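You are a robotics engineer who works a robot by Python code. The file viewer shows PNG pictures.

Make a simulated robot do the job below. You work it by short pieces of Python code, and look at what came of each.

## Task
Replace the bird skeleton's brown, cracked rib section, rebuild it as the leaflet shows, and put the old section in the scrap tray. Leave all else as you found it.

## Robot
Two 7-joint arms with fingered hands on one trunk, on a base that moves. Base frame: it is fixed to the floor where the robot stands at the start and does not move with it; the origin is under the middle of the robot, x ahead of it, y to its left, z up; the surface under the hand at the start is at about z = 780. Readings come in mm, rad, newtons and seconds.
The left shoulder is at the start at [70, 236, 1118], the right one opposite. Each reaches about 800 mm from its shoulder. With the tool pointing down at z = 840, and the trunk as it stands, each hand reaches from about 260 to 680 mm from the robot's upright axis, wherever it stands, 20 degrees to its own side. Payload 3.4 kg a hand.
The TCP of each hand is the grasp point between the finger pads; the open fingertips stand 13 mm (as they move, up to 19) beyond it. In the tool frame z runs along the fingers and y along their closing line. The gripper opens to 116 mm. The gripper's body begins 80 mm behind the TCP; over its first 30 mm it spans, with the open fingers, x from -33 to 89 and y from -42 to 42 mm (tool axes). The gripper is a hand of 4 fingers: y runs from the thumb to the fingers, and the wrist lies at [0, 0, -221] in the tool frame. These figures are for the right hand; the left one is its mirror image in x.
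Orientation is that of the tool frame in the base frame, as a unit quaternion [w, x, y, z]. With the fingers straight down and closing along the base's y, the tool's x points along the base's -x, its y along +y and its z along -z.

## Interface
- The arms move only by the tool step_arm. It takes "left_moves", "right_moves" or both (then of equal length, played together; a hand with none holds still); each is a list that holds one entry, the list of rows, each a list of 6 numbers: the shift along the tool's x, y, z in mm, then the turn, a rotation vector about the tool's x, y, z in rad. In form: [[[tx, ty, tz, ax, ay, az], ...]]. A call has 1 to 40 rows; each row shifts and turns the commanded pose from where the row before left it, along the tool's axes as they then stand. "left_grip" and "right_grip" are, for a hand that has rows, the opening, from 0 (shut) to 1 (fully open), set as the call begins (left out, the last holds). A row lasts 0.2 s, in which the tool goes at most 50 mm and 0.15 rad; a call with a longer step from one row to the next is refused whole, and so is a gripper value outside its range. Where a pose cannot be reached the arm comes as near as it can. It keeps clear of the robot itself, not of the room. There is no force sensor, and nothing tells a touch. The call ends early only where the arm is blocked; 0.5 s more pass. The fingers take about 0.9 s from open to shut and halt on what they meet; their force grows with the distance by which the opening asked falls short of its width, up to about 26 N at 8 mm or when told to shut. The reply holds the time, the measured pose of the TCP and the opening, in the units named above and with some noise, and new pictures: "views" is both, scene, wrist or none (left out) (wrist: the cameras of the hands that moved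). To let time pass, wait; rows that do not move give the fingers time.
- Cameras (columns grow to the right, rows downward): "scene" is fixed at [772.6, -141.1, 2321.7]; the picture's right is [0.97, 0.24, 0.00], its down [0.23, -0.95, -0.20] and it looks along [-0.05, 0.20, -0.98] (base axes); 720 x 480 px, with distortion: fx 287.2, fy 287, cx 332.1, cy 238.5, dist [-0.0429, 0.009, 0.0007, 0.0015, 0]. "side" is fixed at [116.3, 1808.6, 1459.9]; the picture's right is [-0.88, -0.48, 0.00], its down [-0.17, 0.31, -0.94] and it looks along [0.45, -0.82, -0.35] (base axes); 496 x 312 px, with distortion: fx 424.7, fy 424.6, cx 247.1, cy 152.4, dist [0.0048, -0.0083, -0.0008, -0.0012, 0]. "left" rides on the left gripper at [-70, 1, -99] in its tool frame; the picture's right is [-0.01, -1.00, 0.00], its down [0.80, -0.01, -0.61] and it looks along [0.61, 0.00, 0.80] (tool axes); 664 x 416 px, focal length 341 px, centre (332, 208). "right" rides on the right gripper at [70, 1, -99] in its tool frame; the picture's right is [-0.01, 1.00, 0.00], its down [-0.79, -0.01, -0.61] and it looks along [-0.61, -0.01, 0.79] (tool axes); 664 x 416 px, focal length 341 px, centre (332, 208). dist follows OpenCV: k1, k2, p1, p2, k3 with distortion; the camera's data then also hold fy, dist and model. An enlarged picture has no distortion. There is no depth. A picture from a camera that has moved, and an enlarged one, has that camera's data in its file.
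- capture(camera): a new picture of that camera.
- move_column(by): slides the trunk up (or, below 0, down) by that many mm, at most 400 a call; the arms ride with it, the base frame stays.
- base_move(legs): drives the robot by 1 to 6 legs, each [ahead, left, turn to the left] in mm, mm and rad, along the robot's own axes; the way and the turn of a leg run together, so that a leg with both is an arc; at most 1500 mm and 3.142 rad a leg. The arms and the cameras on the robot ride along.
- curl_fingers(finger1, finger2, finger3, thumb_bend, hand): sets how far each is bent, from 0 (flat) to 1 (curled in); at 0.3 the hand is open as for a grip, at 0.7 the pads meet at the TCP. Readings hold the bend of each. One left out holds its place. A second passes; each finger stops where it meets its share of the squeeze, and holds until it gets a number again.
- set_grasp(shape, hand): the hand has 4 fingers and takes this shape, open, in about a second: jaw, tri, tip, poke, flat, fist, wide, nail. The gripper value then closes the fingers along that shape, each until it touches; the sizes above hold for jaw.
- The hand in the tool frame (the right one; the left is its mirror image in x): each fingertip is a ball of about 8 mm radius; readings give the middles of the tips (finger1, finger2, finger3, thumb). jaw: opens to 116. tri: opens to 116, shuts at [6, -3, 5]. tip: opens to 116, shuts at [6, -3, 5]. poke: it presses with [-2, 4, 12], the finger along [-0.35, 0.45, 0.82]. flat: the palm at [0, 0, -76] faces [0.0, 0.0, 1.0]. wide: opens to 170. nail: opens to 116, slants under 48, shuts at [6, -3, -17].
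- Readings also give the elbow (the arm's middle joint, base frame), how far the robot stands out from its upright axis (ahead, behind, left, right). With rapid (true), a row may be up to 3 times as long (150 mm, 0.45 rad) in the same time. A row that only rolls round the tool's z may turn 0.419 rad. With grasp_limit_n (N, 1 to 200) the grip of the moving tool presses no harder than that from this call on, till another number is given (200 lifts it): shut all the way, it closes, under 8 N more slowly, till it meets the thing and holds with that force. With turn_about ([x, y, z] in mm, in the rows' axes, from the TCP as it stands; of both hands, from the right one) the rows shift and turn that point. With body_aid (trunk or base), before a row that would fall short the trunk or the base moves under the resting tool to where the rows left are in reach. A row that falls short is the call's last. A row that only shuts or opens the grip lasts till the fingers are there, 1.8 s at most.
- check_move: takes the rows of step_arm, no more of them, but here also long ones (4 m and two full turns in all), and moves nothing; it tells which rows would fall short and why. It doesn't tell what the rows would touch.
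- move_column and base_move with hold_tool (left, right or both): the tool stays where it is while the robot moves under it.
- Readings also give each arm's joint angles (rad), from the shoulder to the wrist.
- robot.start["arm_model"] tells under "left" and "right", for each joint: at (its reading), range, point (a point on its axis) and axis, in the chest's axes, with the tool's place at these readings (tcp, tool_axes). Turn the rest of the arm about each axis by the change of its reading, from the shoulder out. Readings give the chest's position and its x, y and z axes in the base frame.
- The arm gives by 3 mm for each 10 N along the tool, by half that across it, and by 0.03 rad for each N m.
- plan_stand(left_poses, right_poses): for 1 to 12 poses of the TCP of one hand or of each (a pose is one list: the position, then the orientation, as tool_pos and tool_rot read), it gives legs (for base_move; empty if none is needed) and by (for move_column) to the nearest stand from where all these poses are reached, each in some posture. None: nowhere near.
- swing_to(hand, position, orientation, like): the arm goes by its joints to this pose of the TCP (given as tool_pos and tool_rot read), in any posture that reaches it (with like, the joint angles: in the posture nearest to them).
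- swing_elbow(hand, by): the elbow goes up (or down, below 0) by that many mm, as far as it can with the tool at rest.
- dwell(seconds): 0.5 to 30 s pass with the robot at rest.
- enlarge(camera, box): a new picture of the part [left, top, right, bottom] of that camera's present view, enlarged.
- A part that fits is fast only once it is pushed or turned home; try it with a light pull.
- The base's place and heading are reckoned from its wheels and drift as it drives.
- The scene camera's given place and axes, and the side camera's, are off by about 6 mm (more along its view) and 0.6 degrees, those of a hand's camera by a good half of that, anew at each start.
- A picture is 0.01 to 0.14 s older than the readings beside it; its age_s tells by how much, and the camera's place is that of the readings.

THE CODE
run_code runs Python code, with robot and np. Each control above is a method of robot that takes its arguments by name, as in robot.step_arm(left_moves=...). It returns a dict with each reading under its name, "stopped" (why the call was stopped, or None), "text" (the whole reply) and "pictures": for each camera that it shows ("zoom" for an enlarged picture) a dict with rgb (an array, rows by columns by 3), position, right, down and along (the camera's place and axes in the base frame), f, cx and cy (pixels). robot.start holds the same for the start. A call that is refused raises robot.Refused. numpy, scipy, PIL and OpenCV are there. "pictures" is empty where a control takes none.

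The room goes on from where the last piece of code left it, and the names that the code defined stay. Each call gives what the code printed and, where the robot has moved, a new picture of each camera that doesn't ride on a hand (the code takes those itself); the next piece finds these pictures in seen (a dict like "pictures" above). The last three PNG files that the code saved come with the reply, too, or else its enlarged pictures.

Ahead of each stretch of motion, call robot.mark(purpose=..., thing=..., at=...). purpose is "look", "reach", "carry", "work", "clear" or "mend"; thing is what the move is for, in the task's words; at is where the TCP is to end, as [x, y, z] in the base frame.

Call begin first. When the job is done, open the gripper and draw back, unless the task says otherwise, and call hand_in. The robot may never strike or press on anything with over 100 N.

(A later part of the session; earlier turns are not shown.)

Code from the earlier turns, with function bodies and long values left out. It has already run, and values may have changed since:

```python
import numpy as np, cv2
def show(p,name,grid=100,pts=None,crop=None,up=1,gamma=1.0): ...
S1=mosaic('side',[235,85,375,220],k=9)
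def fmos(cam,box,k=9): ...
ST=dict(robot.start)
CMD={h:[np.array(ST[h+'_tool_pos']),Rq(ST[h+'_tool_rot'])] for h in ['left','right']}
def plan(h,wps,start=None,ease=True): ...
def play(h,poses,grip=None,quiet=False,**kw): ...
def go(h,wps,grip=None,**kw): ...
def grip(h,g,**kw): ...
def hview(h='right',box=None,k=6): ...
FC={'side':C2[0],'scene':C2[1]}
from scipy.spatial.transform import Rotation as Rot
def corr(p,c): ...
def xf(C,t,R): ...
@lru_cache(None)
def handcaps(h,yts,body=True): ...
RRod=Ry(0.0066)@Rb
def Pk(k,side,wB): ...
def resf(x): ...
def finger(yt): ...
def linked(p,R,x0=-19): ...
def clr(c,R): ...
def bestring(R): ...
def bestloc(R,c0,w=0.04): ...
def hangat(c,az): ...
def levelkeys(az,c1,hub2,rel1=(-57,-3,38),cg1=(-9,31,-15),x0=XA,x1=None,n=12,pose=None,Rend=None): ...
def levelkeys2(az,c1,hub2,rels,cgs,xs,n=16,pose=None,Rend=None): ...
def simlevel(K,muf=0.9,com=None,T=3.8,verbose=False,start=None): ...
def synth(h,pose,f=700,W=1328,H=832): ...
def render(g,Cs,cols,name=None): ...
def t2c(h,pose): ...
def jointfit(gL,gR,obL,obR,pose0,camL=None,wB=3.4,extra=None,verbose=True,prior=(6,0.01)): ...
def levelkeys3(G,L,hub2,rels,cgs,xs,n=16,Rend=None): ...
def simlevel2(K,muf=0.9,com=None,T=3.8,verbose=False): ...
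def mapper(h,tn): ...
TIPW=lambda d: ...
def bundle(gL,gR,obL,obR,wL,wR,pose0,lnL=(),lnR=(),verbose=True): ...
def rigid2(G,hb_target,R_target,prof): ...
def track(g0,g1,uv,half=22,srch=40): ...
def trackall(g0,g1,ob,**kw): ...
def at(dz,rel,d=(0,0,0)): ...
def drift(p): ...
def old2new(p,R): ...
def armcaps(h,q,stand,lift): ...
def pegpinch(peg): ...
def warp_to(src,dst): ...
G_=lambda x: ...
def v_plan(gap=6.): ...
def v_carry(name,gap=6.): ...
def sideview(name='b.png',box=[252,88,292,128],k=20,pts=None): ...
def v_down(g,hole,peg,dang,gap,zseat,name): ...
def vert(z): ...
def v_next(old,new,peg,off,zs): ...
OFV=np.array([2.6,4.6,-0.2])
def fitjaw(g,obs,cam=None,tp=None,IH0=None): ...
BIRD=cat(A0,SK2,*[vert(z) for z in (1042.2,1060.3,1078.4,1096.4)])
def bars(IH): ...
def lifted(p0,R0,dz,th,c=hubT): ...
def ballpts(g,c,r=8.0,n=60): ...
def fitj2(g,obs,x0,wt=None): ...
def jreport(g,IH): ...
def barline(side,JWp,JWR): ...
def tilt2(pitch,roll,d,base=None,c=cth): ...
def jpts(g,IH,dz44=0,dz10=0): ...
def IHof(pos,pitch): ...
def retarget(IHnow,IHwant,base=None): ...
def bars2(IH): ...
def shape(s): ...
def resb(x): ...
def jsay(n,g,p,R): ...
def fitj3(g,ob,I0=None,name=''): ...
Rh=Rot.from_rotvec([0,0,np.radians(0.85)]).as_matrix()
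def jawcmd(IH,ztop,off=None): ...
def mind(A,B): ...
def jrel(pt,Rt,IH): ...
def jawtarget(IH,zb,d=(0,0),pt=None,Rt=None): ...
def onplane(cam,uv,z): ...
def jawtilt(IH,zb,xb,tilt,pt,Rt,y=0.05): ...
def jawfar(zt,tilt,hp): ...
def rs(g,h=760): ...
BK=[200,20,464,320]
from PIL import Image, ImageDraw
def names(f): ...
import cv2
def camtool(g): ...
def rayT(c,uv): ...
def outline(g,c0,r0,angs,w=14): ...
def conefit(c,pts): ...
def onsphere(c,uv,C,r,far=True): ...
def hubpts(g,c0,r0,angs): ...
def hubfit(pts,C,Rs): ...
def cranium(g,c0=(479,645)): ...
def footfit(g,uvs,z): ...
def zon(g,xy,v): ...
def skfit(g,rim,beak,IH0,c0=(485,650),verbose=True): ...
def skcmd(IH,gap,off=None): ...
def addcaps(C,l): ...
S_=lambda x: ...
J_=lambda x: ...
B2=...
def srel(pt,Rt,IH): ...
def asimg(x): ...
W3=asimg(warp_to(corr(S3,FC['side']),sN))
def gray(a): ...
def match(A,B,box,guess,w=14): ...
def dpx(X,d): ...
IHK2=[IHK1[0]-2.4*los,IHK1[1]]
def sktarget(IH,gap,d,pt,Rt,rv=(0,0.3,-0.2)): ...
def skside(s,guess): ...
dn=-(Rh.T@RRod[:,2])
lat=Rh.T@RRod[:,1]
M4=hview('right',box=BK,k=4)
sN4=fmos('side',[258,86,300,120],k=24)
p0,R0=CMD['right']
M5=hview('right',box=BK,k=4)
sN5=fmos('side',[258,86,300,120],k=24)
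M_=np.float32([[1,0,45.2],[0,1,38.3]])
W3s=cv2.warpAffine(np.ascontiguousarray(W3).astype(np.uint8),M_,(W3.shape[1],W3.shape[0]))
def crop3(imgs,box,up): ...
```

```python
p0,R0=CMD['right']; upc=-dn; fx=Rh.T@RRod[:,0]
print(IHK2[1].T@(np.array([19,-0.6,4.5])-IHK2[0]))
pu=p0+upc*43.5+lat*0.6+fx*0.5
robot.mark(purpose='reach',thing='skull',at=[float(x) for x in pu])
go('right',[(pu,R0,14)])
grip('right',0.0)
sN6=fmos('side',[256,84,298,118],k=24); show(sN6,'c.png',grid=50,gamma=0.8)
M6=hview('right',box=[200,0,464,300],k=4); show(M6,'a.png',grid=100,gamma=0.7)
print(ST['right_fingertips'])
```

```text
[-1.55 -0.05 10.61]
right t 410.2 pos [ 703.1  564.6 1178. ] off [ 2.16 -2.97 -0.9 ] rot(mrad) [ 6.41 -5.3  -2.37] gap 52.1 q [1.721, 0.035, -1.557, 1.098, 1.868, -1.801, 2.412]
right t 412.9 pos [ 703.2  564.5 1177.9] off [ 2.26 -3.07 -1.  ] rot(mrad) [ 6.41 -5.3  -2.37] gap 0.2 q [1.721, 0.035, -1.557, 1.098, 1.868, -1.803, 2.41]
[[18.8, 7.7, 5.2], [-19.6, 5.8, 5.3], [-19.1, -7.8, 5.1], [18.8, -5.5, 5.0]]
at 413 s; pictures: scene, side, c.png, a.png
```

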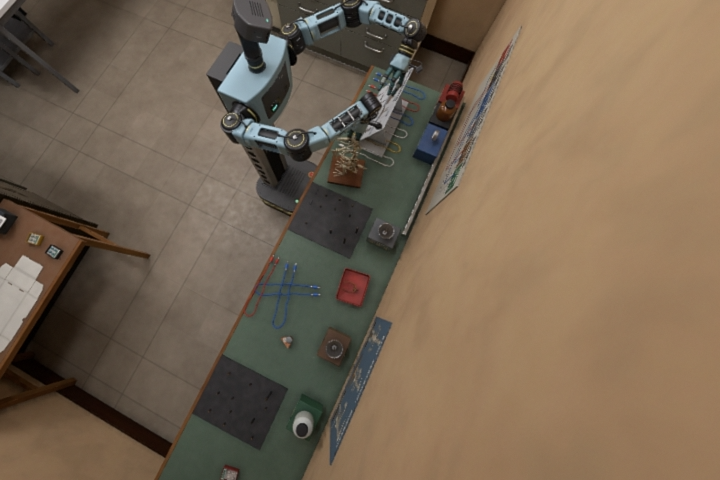

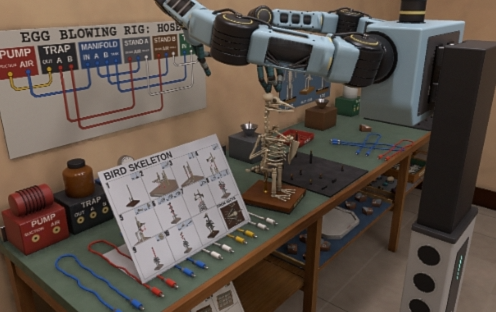

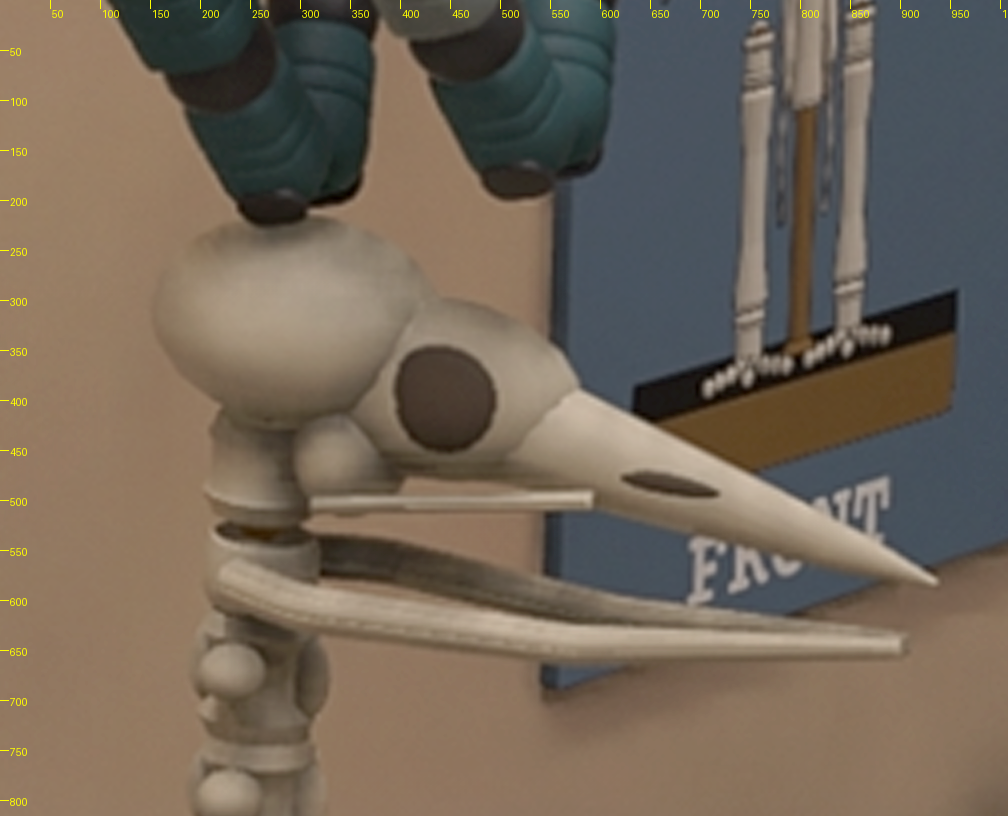

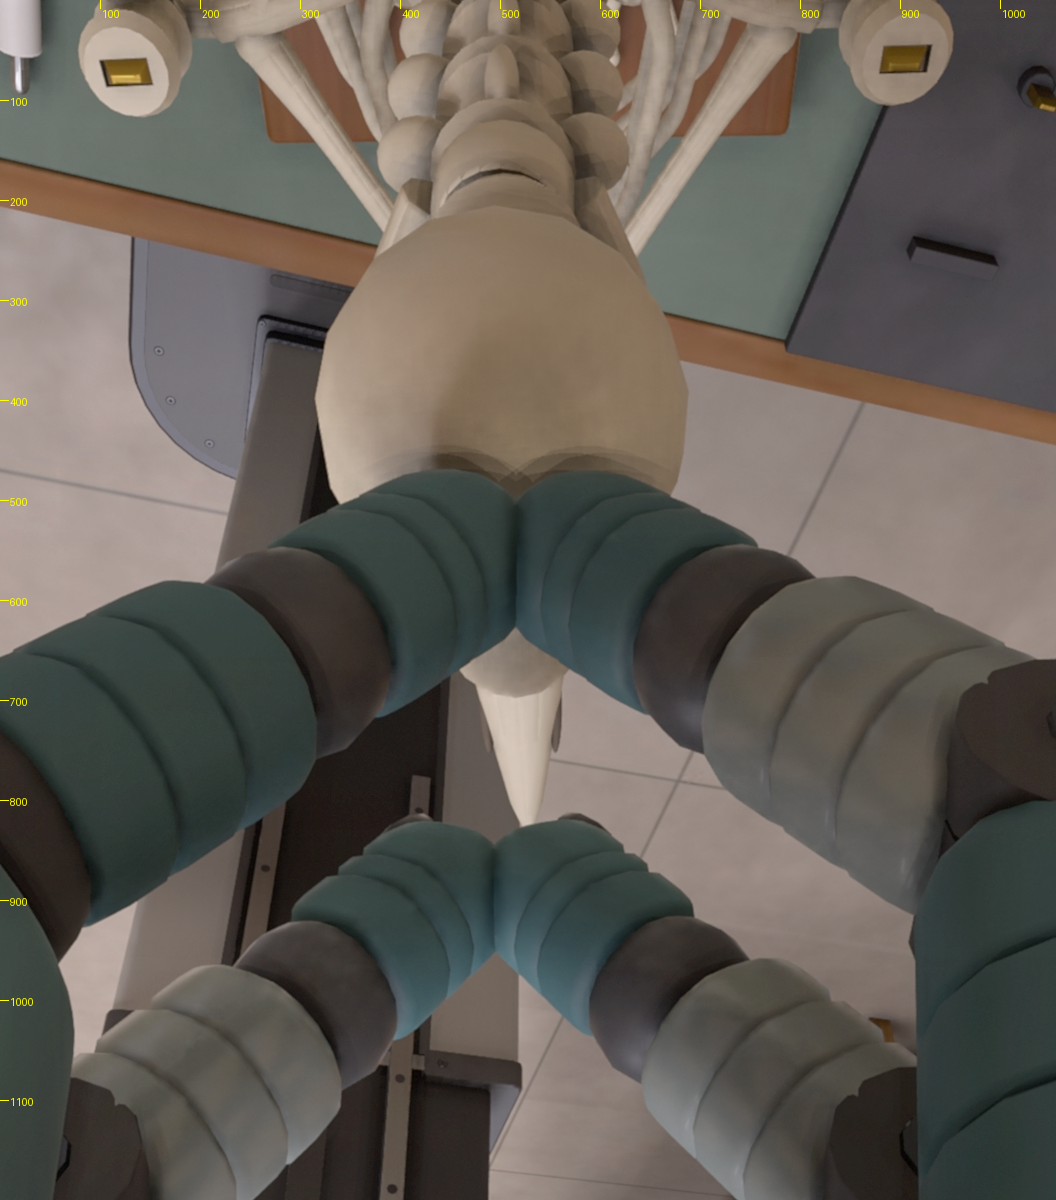

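```python
p0,R0=CMD['right']; pP0=p0.copy()
rows=[(2.5,1.1,0.2),(3.5,1.5,1.0),(3.7,1.5,1.9),(4.4,1.5,2.8),(5.1,1.5,3.7),(5.6,1.5,4.4),(5.7,1.5,4.8)]
poses=[(p0+fx*a+lat*b+dn*c_,R0) for a,b,c_ in rows]
robot.mark(purpose='work',thing='skull',at=[float(x) for x in poses[-1][0]])
play('right',poses)
sN7=fmos('side',[258,86,300,120],k=24); show(sN7,'c.png',grid=50,gamma=0.8)
crop3([W3s,sN5['rgb'],sN7['rgb']],(130,350,330,600),3).save('b.png')
M7=hview('right',box=[200,0,464,300],k=4); show(M7,'a.png',grid=100,gamma=0.7)
skside(sN7,(46,40)); print(ST['right_fingertips'])
```

```text
right t 414.6 pos [ 709.8  564.3 1173.3] off [ 3.24 -4.95 -0.76] rot(mrad) [ 6.41 -5.3  -2.37] gap 0.2 q [1.712, 0.01, -1.56, 1.049, 1.855, -1.801, 2.384]
nostril [47.2 37.1] 0.995 above original seat 0.2 dx~ -0.27
[[18.9, 7.3, 4.0], [-19.2, 5.1, 5.5], [-19.5, -5.7, 5.3], [18.7, -2.1, 4.3]]
at 415 s; pictures: scene, side, c.png, b.png, a.png
```

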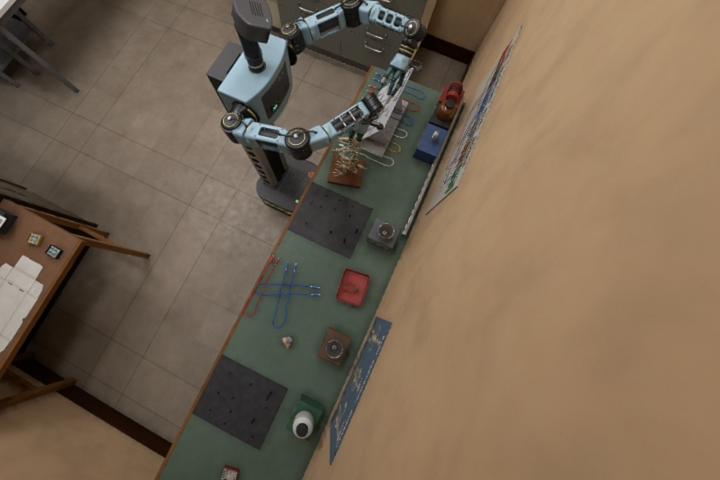

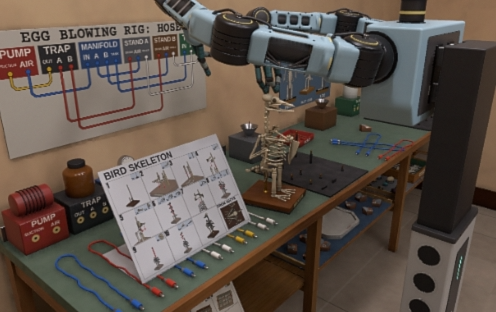

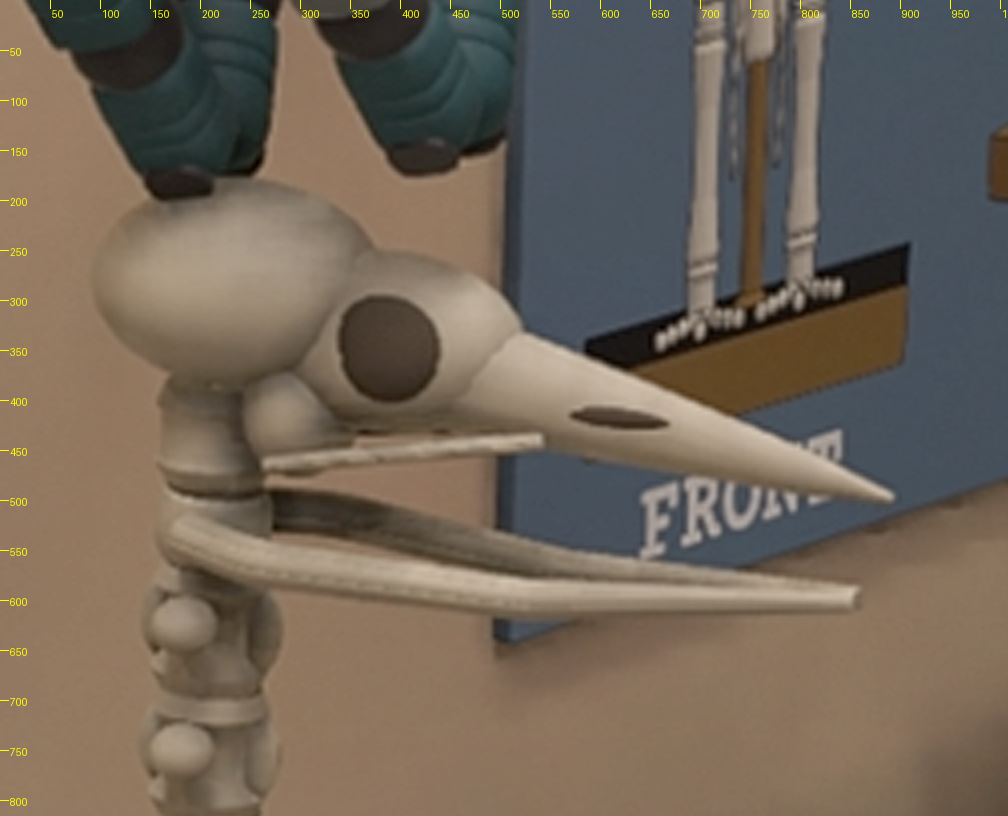

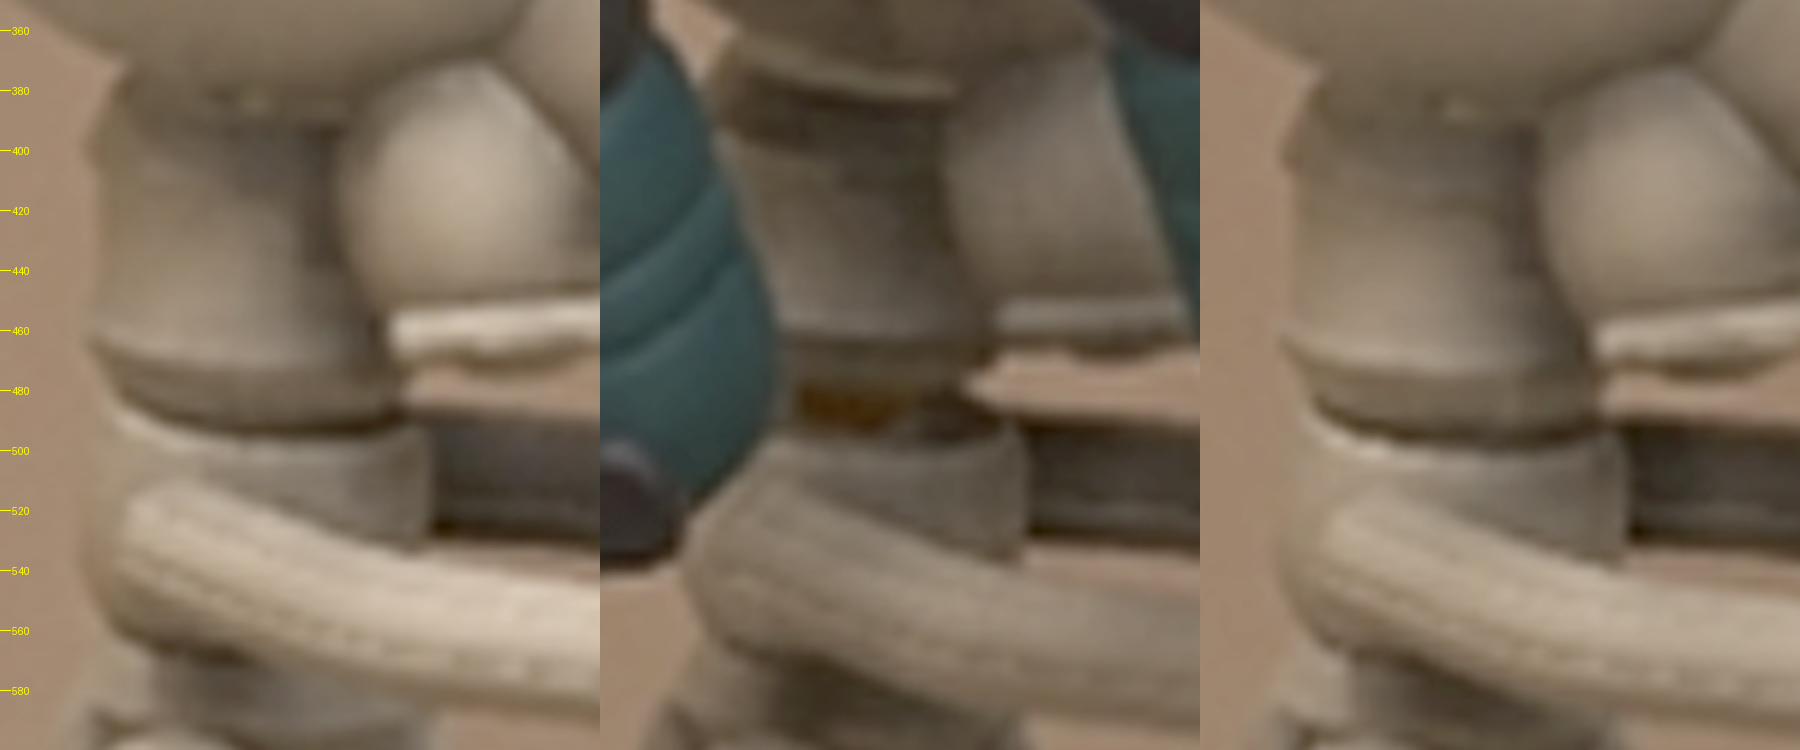

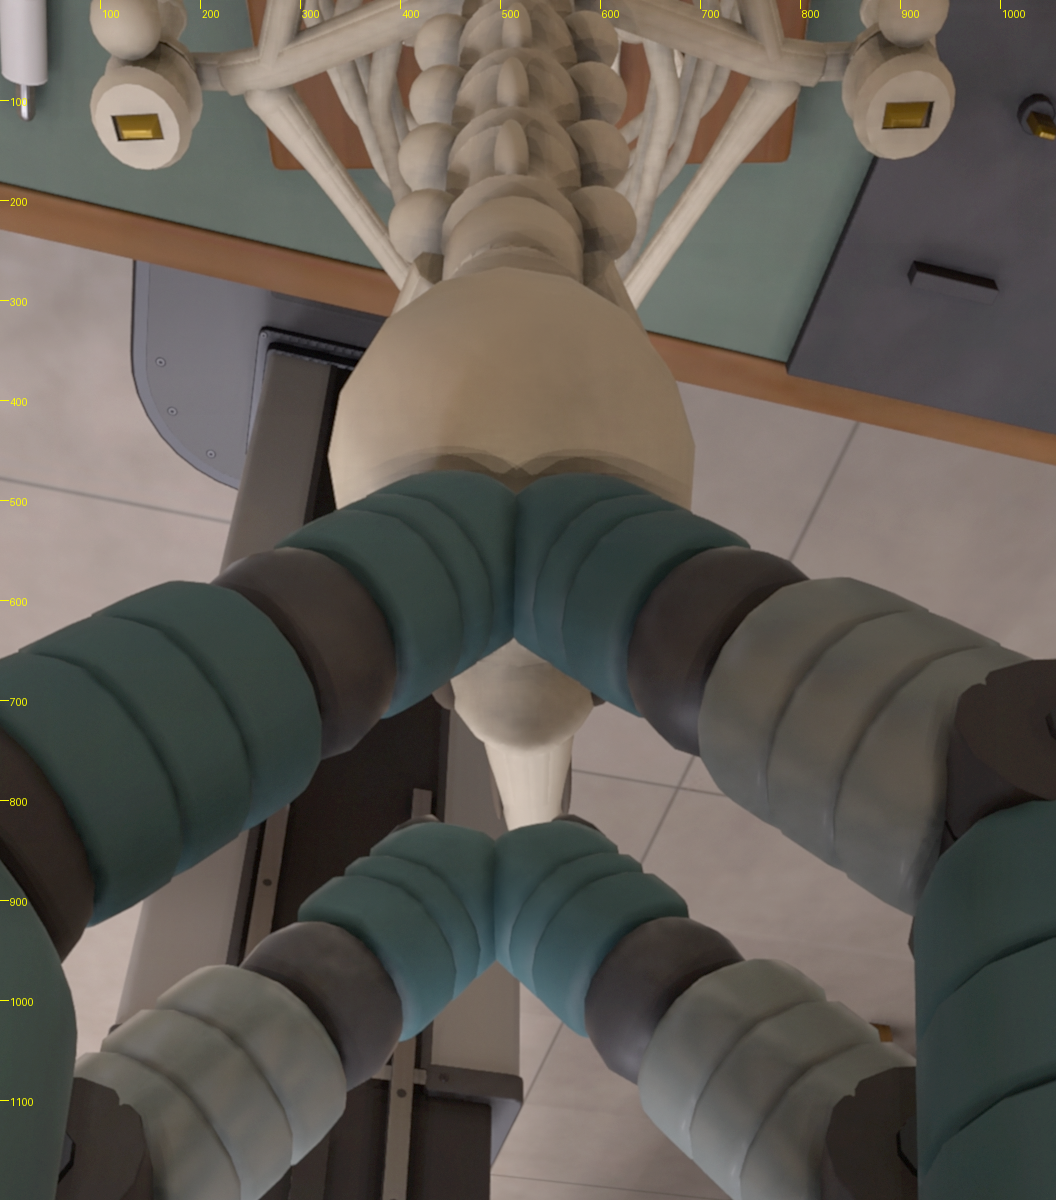

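```python
p0,R0=CMD['right']
pu=p0+upc*30
robot.mark(purpose='clear',thing='skull',at=[float(x) for x in pu])
play('right',[(p0+upc*z,R0) for z in (2.5,8,18,30)])
sN8=fmos('side',[258,86,300,120],k=24); show(sN8,'c.png',grid=50,gamma=0.8)
crop3([W3s,sN7['rgb'],sN8['rgb']],(130,350,330,600),3).save('b.png')
skside(sN8,(46,40))
M8=hview('right',box=[132,0,532,300],k=3); show(M8,'a.png',grid=100,gamma=0.8)
```

```text
right t 415.9 pos [ 709.8  563.7 1205.7] off [ 3.05 -5.55  1.64] rot(mrad) [ 8.4  -5.27 -2.6 ] gap 0.2 q [1.756, -0.005, -1.525, 1.009, 1.873, -1.857, 2.377]
nostril [48.  37.8] 0.994 above original seat 0.09 dx~ -0.39
at 416 s; pictures: scene, side, c.png, b.png, a.png
```

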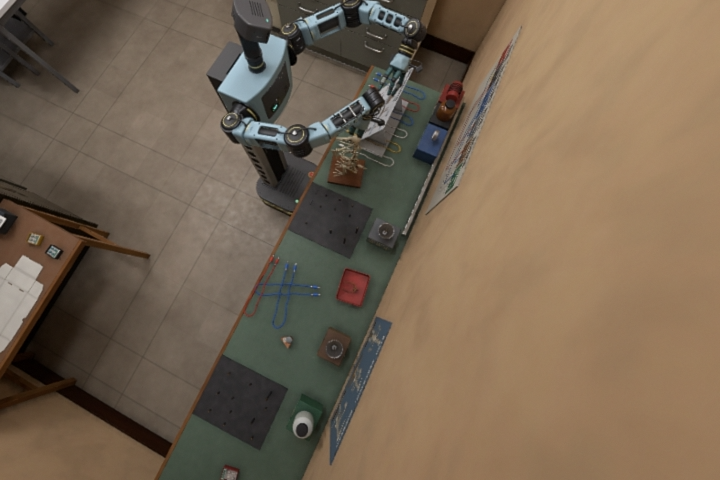

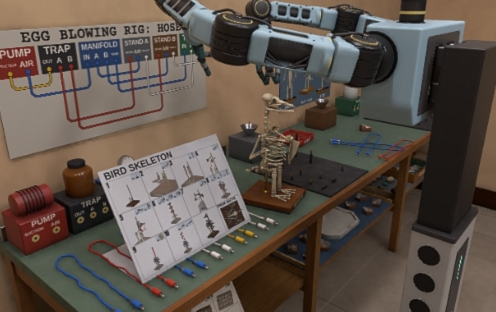

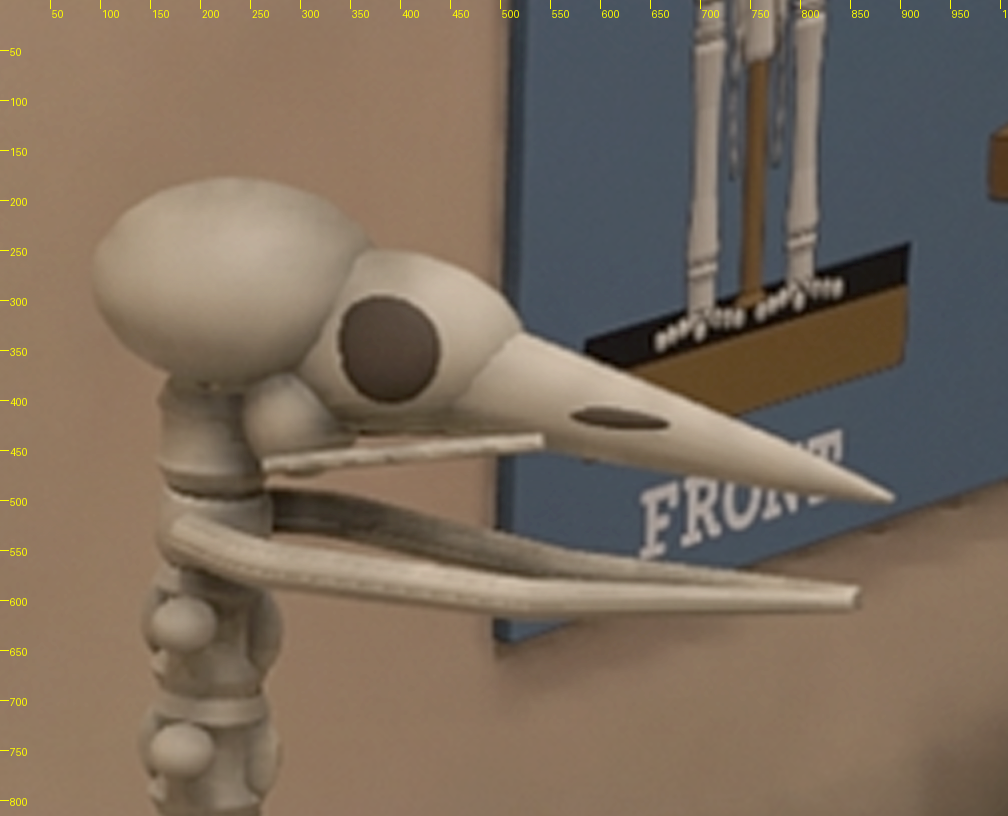

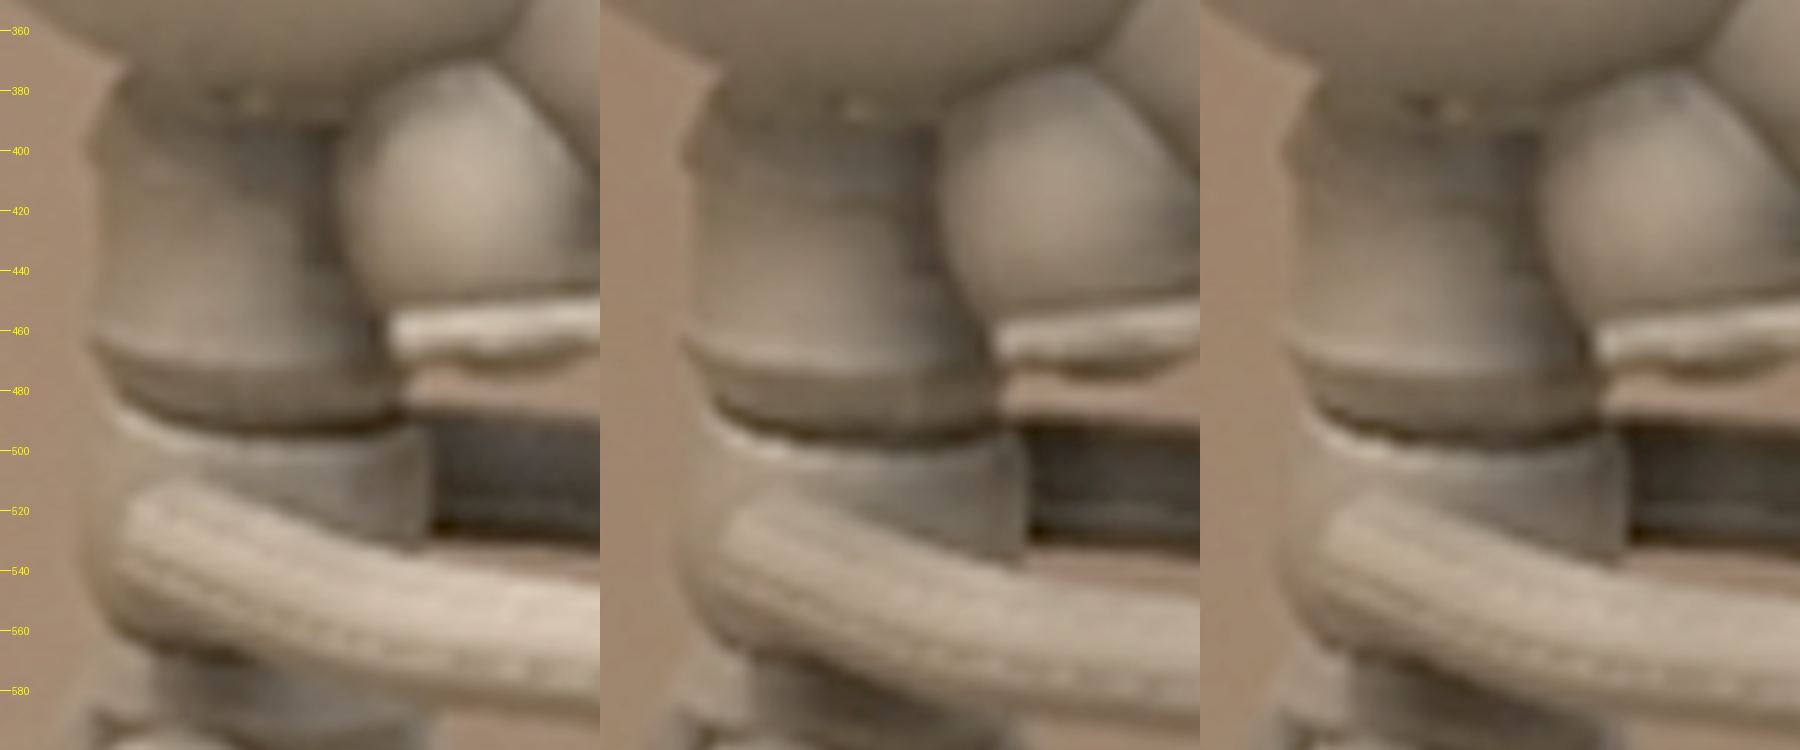

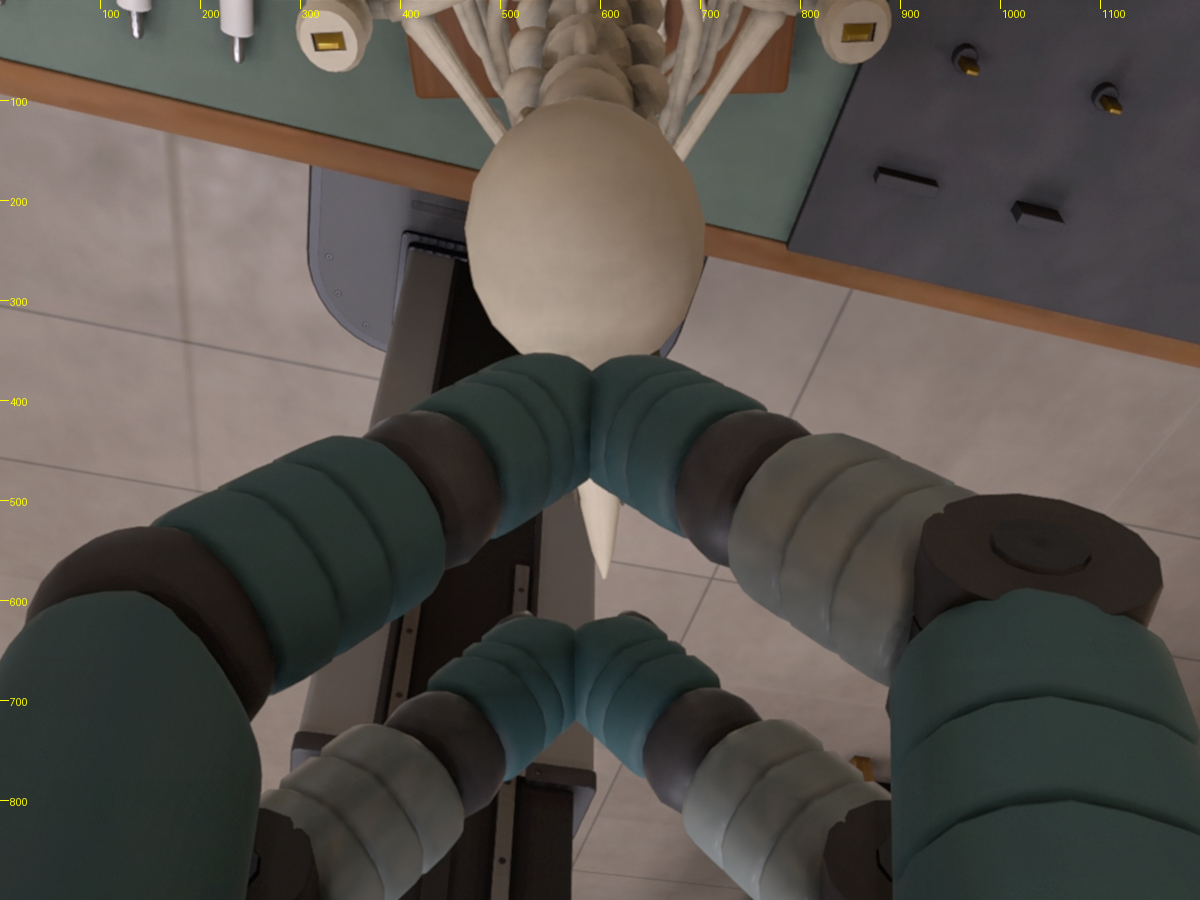

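```python
sW=fmos('side',[240,86,320,216],k=9)
cands=[(k,v['rgb'].shape,round(float(v['f']))) for k,v in list(globals().items()) if isinstance(v,dict) and 'rgb' in v and 'position' in v and abs(v['position'][1]-1810)<15]
print(cands)
show(sW,'a.png',grid=100,gamma=0.85)
sL=fmos('side',[92,130,256,288],k=6); show(sL,'b.png',grid=200,gamma=1.0)
```

```text
[('S1', (1215, 1260, 3), 3822), ('S2', (720, 1224, 3), 3822), ('S3', (1260, 1008, 3), 7645), ('S4', (720, 1414, 3), 1444), ('Sg', (700, 840, 3), 5946), ('Sg2', (700, 840, 3), 5946), ('g', (1260, 1080, 3), 7645), ('Sk', (880, 800, 3), 6795), ('s3', (1260, 1008, 3), 7645), ('Sk2', (880, 800, 3), 6795), ('Sk3', (880, 800, 3), 6795), ('Sk4', (880, 800, 3), 6795), ('Sj', (800, 960, 3), 6795), ('Sj2', (800, 960, 3), 6795), ('Sj3', (800, 960, 3), 6795), ('Sj4', (800, 960, 3), 6795), ('Sj5', (800, 960, 3), 6795), ('Sj6', (800, 960, 3), 6795), ('Sj7', (880, 800, 3), 6795), ('sj', (880, 800, 3), 6795), ('Sj8', (880, 800, 3), 6795), ('Sj9', (880, 800, 3), 6795), ('Sj10', (880, 800, 3), 6795), ('Sv', (840, 960, 3), 5096), ('Sv1', (720, 800, 3), 6795), ('Sv2', (720, 800, 3), 6795), ('Sv3', (720, 800, 3), 6795), ('Sv4', (720, 800, 3), 6795), ('Sv5', (800, 800, 3), 8494), ('Sv6', (800, 800, 3), 8494), ('SG0', (1260, 1080, 3), 7645), ('SL1', (980, 980, 3), 5946), ('SL3', (980, 980, 3), 5946), ('SL4', (980, 980, 3), 5946), ('SL5', (980, 980, 3), 5946), ('SL6', (980, 980, 3), 5946), ('SL7', (980, 980, 3), 5946), ('SL8', (980, 980, 3), 5946), ('SL9', (980, 980, 3), 5946), ('raw', (980, 980, 3), 5946), ('SD0', (1120, 1120, 3), 5946), ('SD1', (1120, 1280, 3), 8494), ('SH', (920, 1000, 3), 8494), ('SM1', (1120, 1024, 3), 6795), ('SM2', (1120, 1024, 3), 6795), ('SM3', (1120, 1024, 3), 6795), ('SM4', (1120, 1024, 3), 6795), ('SM5', (1120, 1024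, 3), 6795), ('SM6', (1120, 1024, 3), 6795), ('SM7', (1120, 1120, 3), 6795), ('SM8', (990, 1080, 3), 3822), ('SR0', (880, 960, 3), 3398), ('SR1', (810, 990, 3), 7645), ('SN1', (960, 960, 3), 6795), ('SN2', (960, 960, 3), 6795), ('SN3', (1120, 840, 3), 5946), ('SN4', (1120, 840, 3), 5946), ('ST6', (700, 840, 3), 5946), ('SS', (672, 768, 3), 10193), ('W11', (1080, 1080, 3), 2548), ('SN5', (960, 720, 3), 5096), ('W12', (1100, 1000, 3), 4247), ('sd', (1080, 1080, 3), 2548), ('W13', (1190, 840, 3), 2973), ('W14', (1080, 810, 3), 7645), ('W15', (1020, 840, 3), 5096), ('W16', (1020, 840, 3), 5096), ('sv', (450, 600, 3), 4247), ('W17', (1020, 840, 3), 5096), ('ref', (1260, 1080, 3), 7645), ('gS', (672, 1008, 3), 10193), ('sN', (816, 1008, 3), 10193), ('sN2', (816, 1008, 3), 10193), ('sN3', (816, 1008, 3), 10193), ('sN4', (816, 1008, 3), 10193), ('sN5', (816, 1008, 3), 10193), ('sN6', (816, 1008, 3), 10193), ('sN7', (816, 1008, 3), 10193), ('sN8', (816, 1008, 3), 10193), ('sW', (1170, 720, 3), 3822)]
at 416 s; pictures: a.png, b.png
```

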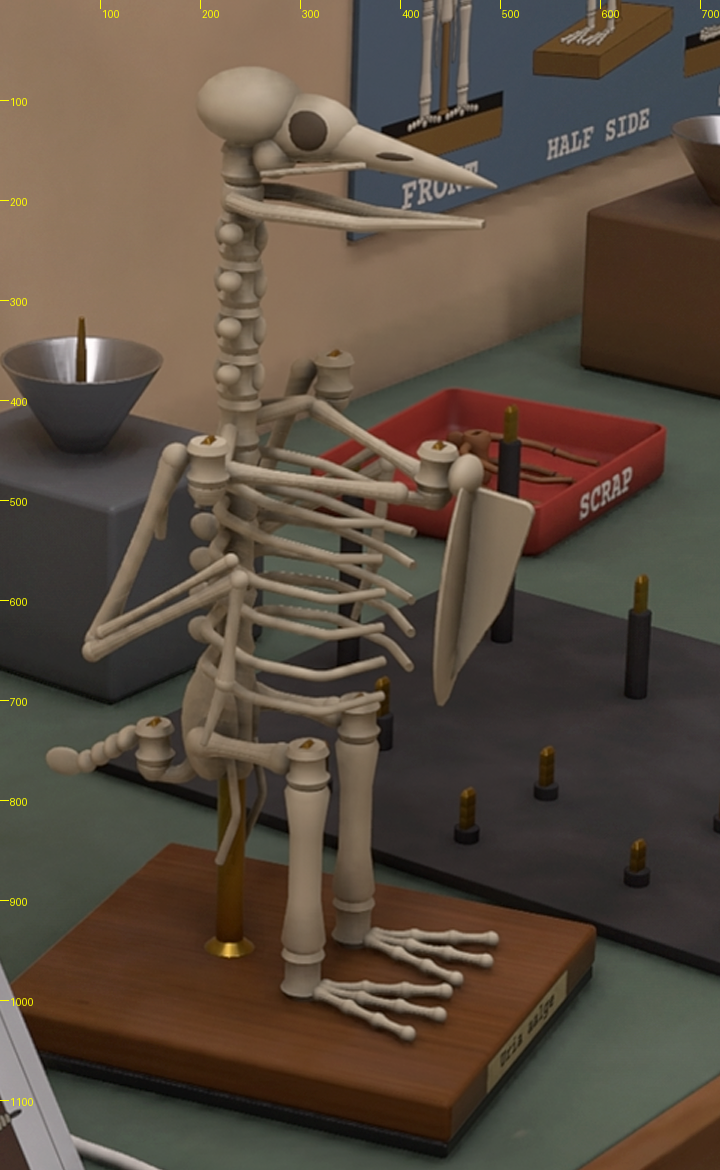

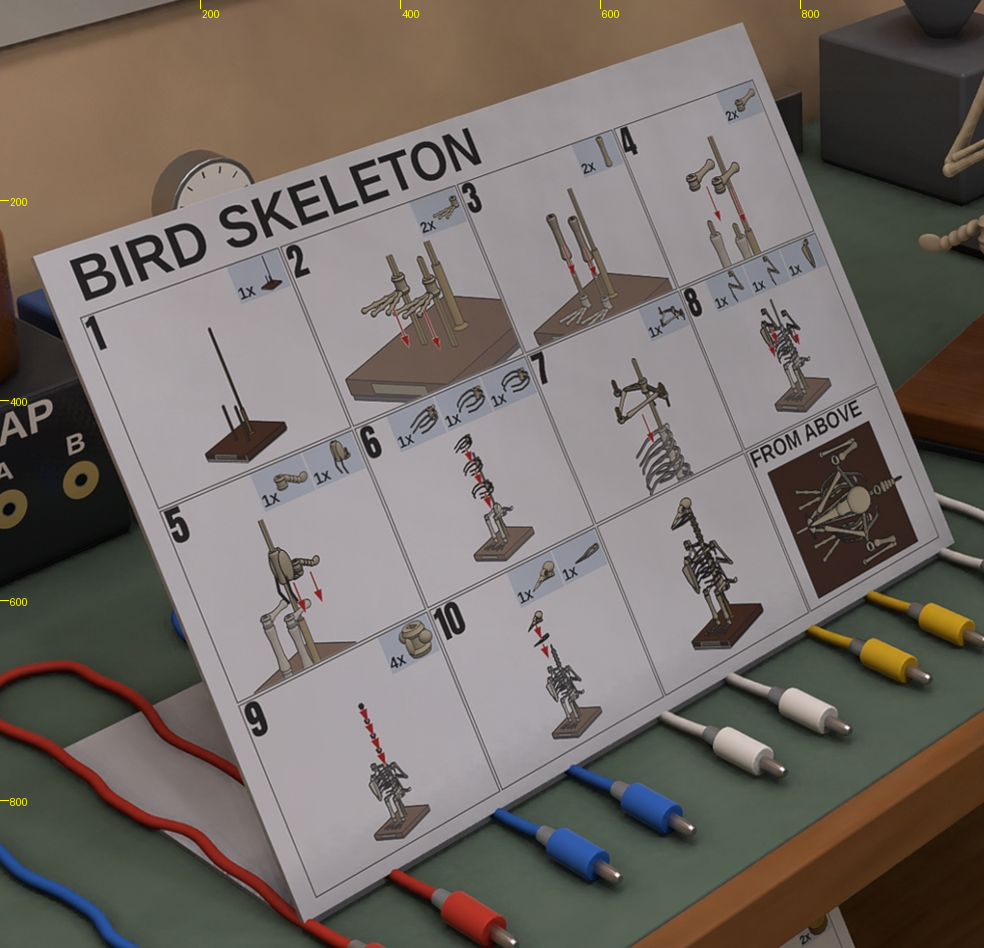

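```python
for nm in ('S1','S2','S4'):
    g_=globals()[nm]; print(nm,g_['position'],g_['cx'],g_['cy'],g_['f'],g_['rgb'].shape)
Wa=np.ascontiguousarray(asimg(warp_to(corr(S1,FC['side']),sW))).astype(np.uint8)
ga,gb=gray(Wa),gray(sW['rgb'])
sh,sc=match(ga,gb,(560,100,700,360),(17,14),w=22); print('bg',sh,sc)
Was=cv2.warpAffine(Wa,np.float32([[1,0,sh[0]],[0,1,sh[1]]]),(Wa.shape[1],Wa.shape[0]))
Image.fromarray(np.hstack([Was,np.asarray(sW['rgb']).astype(np.uint8)])).save('a.png')
gs=gray(Was)
for nm,box in dict(skull=(195,65,360,150),jaw=(300,200,490,235),v4=(215,215,270,255),v1=(215,360,270,410),wingLhub=(160,435,235,505),wingRhub=(315,348,358,400),wingLelbow=(80,610,130,665),sternhub=(415,440,485,500),sterntip=(428,660,470,708),tail=(45,715,175,780),knee=(280,735,335,800),feet=(320,975,460,1045),plate=(480,970,600,1100)).items():
    m,s=match(gs,gb,box,(0,0),w=10); print(nm,(m/2.7).round(1),'mm',s)
```

```text
S1 [ 116.3 1808.6 1459.9] 108.89999999999995 606.6 3822.2999999999997 (1215, 1260, 3)
S2 [ 116.3 1808.6 1459.9] -1016.1 921.6 3822.2999999999997 (720, 1224, 3)
S4 [ 116.1  1807.62 1460.05] 568.14 178.16000000000003 1443.98 (720, 1414, 3)
bg [-0.21 -0.08] 0.994
skull [0.3 0.1] mm 0.945
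jaw [0.1 0.2] mm 0.976
v4 [-0.1  0. ] mm 0.939
v1 [-0.4  0.2] mm 0.75
wingLhub [-0.3  0.3] mm 0.941
wingRhub [ 0.4 -0.1] mm 0.857
wingLelbow [-1.8  0.4] mm 0.987
sternhub [-0.4  0. ] mm 0.956
sterntip [-0.5  0.9] mm 0.982
tail [-0.2  0.2] mm 0.983
knee [-0.4  0.2] mm 0.957
feet [ 0. -0.] mm 0.996
plate [0.1 0.1] mm 0.953
at 416 s; pictures: a.png
```

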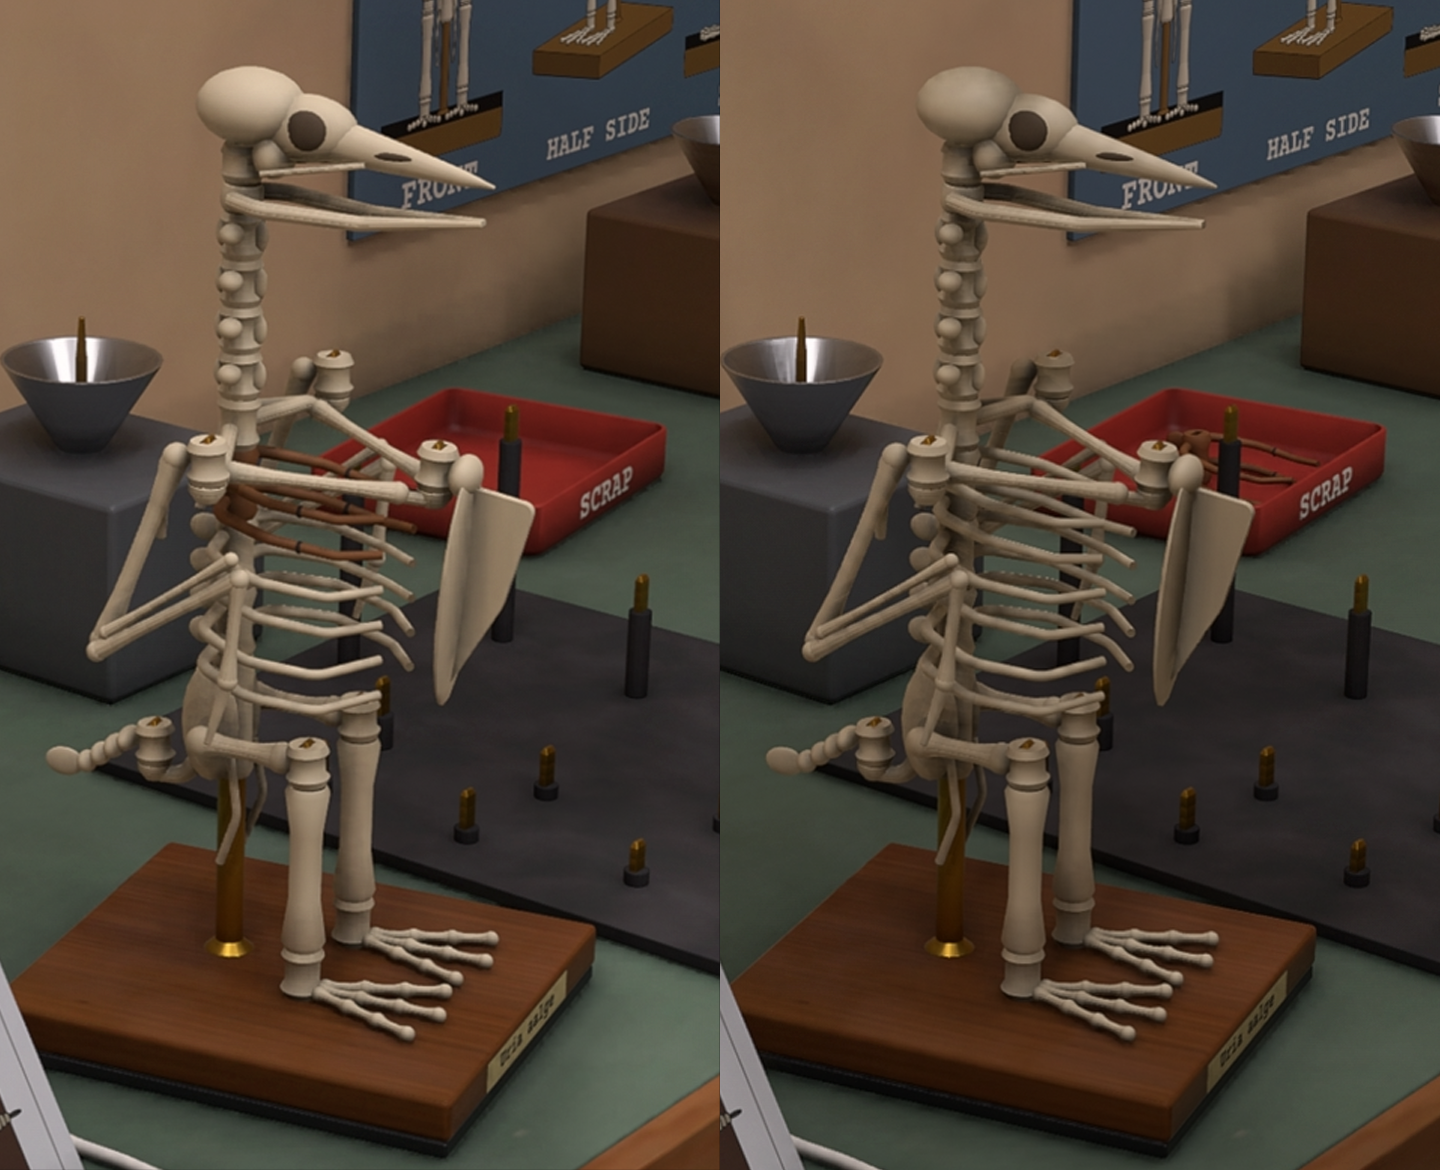

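```python
p0,R0=CMD['right']
pe=np.array([600.,380.,1190.])
Re=Rot.from_rotvec([0,0,-0.2]).as_matrix()@R0
path=plan('right',[(p0+np.array([-12,-45,12.]),R0,30,40),(pe,Re,42)])
B3=addcaps(B2,[(J_((-2,0,28)),J_((-2,0,28.1)),20,'cran'),(J_((-28,0,20)),J_((-97,0,9)),13,'face')])
print([mind(xf(handcaps('right',(66,66,66,66)),p+OFV,R),B3)[0][2] for p,R in path])
robot.mark(purpose='clear',thing='bird skeleton',at=[float(x) for x in pe])
play('right',path,grip=1.0,left_moves=[[[0,0,0,0,0,0]]*len(path)],left_grip=1.0)
print(ST['left_finger_gap'],ST['right_finger_gap'],ST['left_shape'],ST['left_tool_pos'])
sW2=fmos('side',[240,86,320,216],k=9); show(sW2,'a.png',grid=200,gamma=0.85)
g2=gray(sW2['rgb'])
for nm,box in dict(skull=(195,65,360,150),beak=(380,140,500,195),jaw=(300,200,490,235),wingLelbow=(80,610,130,665),sterntip=(428,660,470,708),plate=(480,970,600,1100)).items():
    m,s=match(gs,g2,box,(0,0),w=10); print(nm,(m/2.7).round(1),'mm',s)
z=robot.enlarge(camera='scene',box=[280,120,420,320])['pictures']['zoom']; Image.fromarray(z['rgb']).save('b.png')
a0=robot.start['pictures']['scene']['rgb']; a1=robot.capture(camera='scene')['pictures']['scene']['rgb']
Image.fromarray(np.hstack([a0[40:480,150:480],a1[40:480,150:480]])).resize((1650,1100),Image.BICUBIC).save('c.png')
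```

```text
[49.0, 39.5, 34.6, 46.1, 67.9, 90.1, 106.3, 113.8]
right t 418.5 pos [ 600.6  376.  1188.3] off [ 0.6 -4.  -1.7] rot(mrad) [ 2.41 -4.85 -5.51] gap 114.8 q [1.819, 0.831, -1.623, 1.824, 1.955, -1.782, 2.543]
115.8 114.8 jaw [812.9, 718.8, 1299.9]
skull [ 0.3 -0. ] mm 0.989
beak [ 0.2 -0.3] mm 0.982
jaw [0.1 0.3] mm 0.978
wingLelbow [-1.8  0.3] mm 0.986
sterntip [-0.6  1.3] mm 0.981
plate [0.1 0.1] mm 0.951
at 419 s; pictures: scene, side, a.png, b.png, c.png
```

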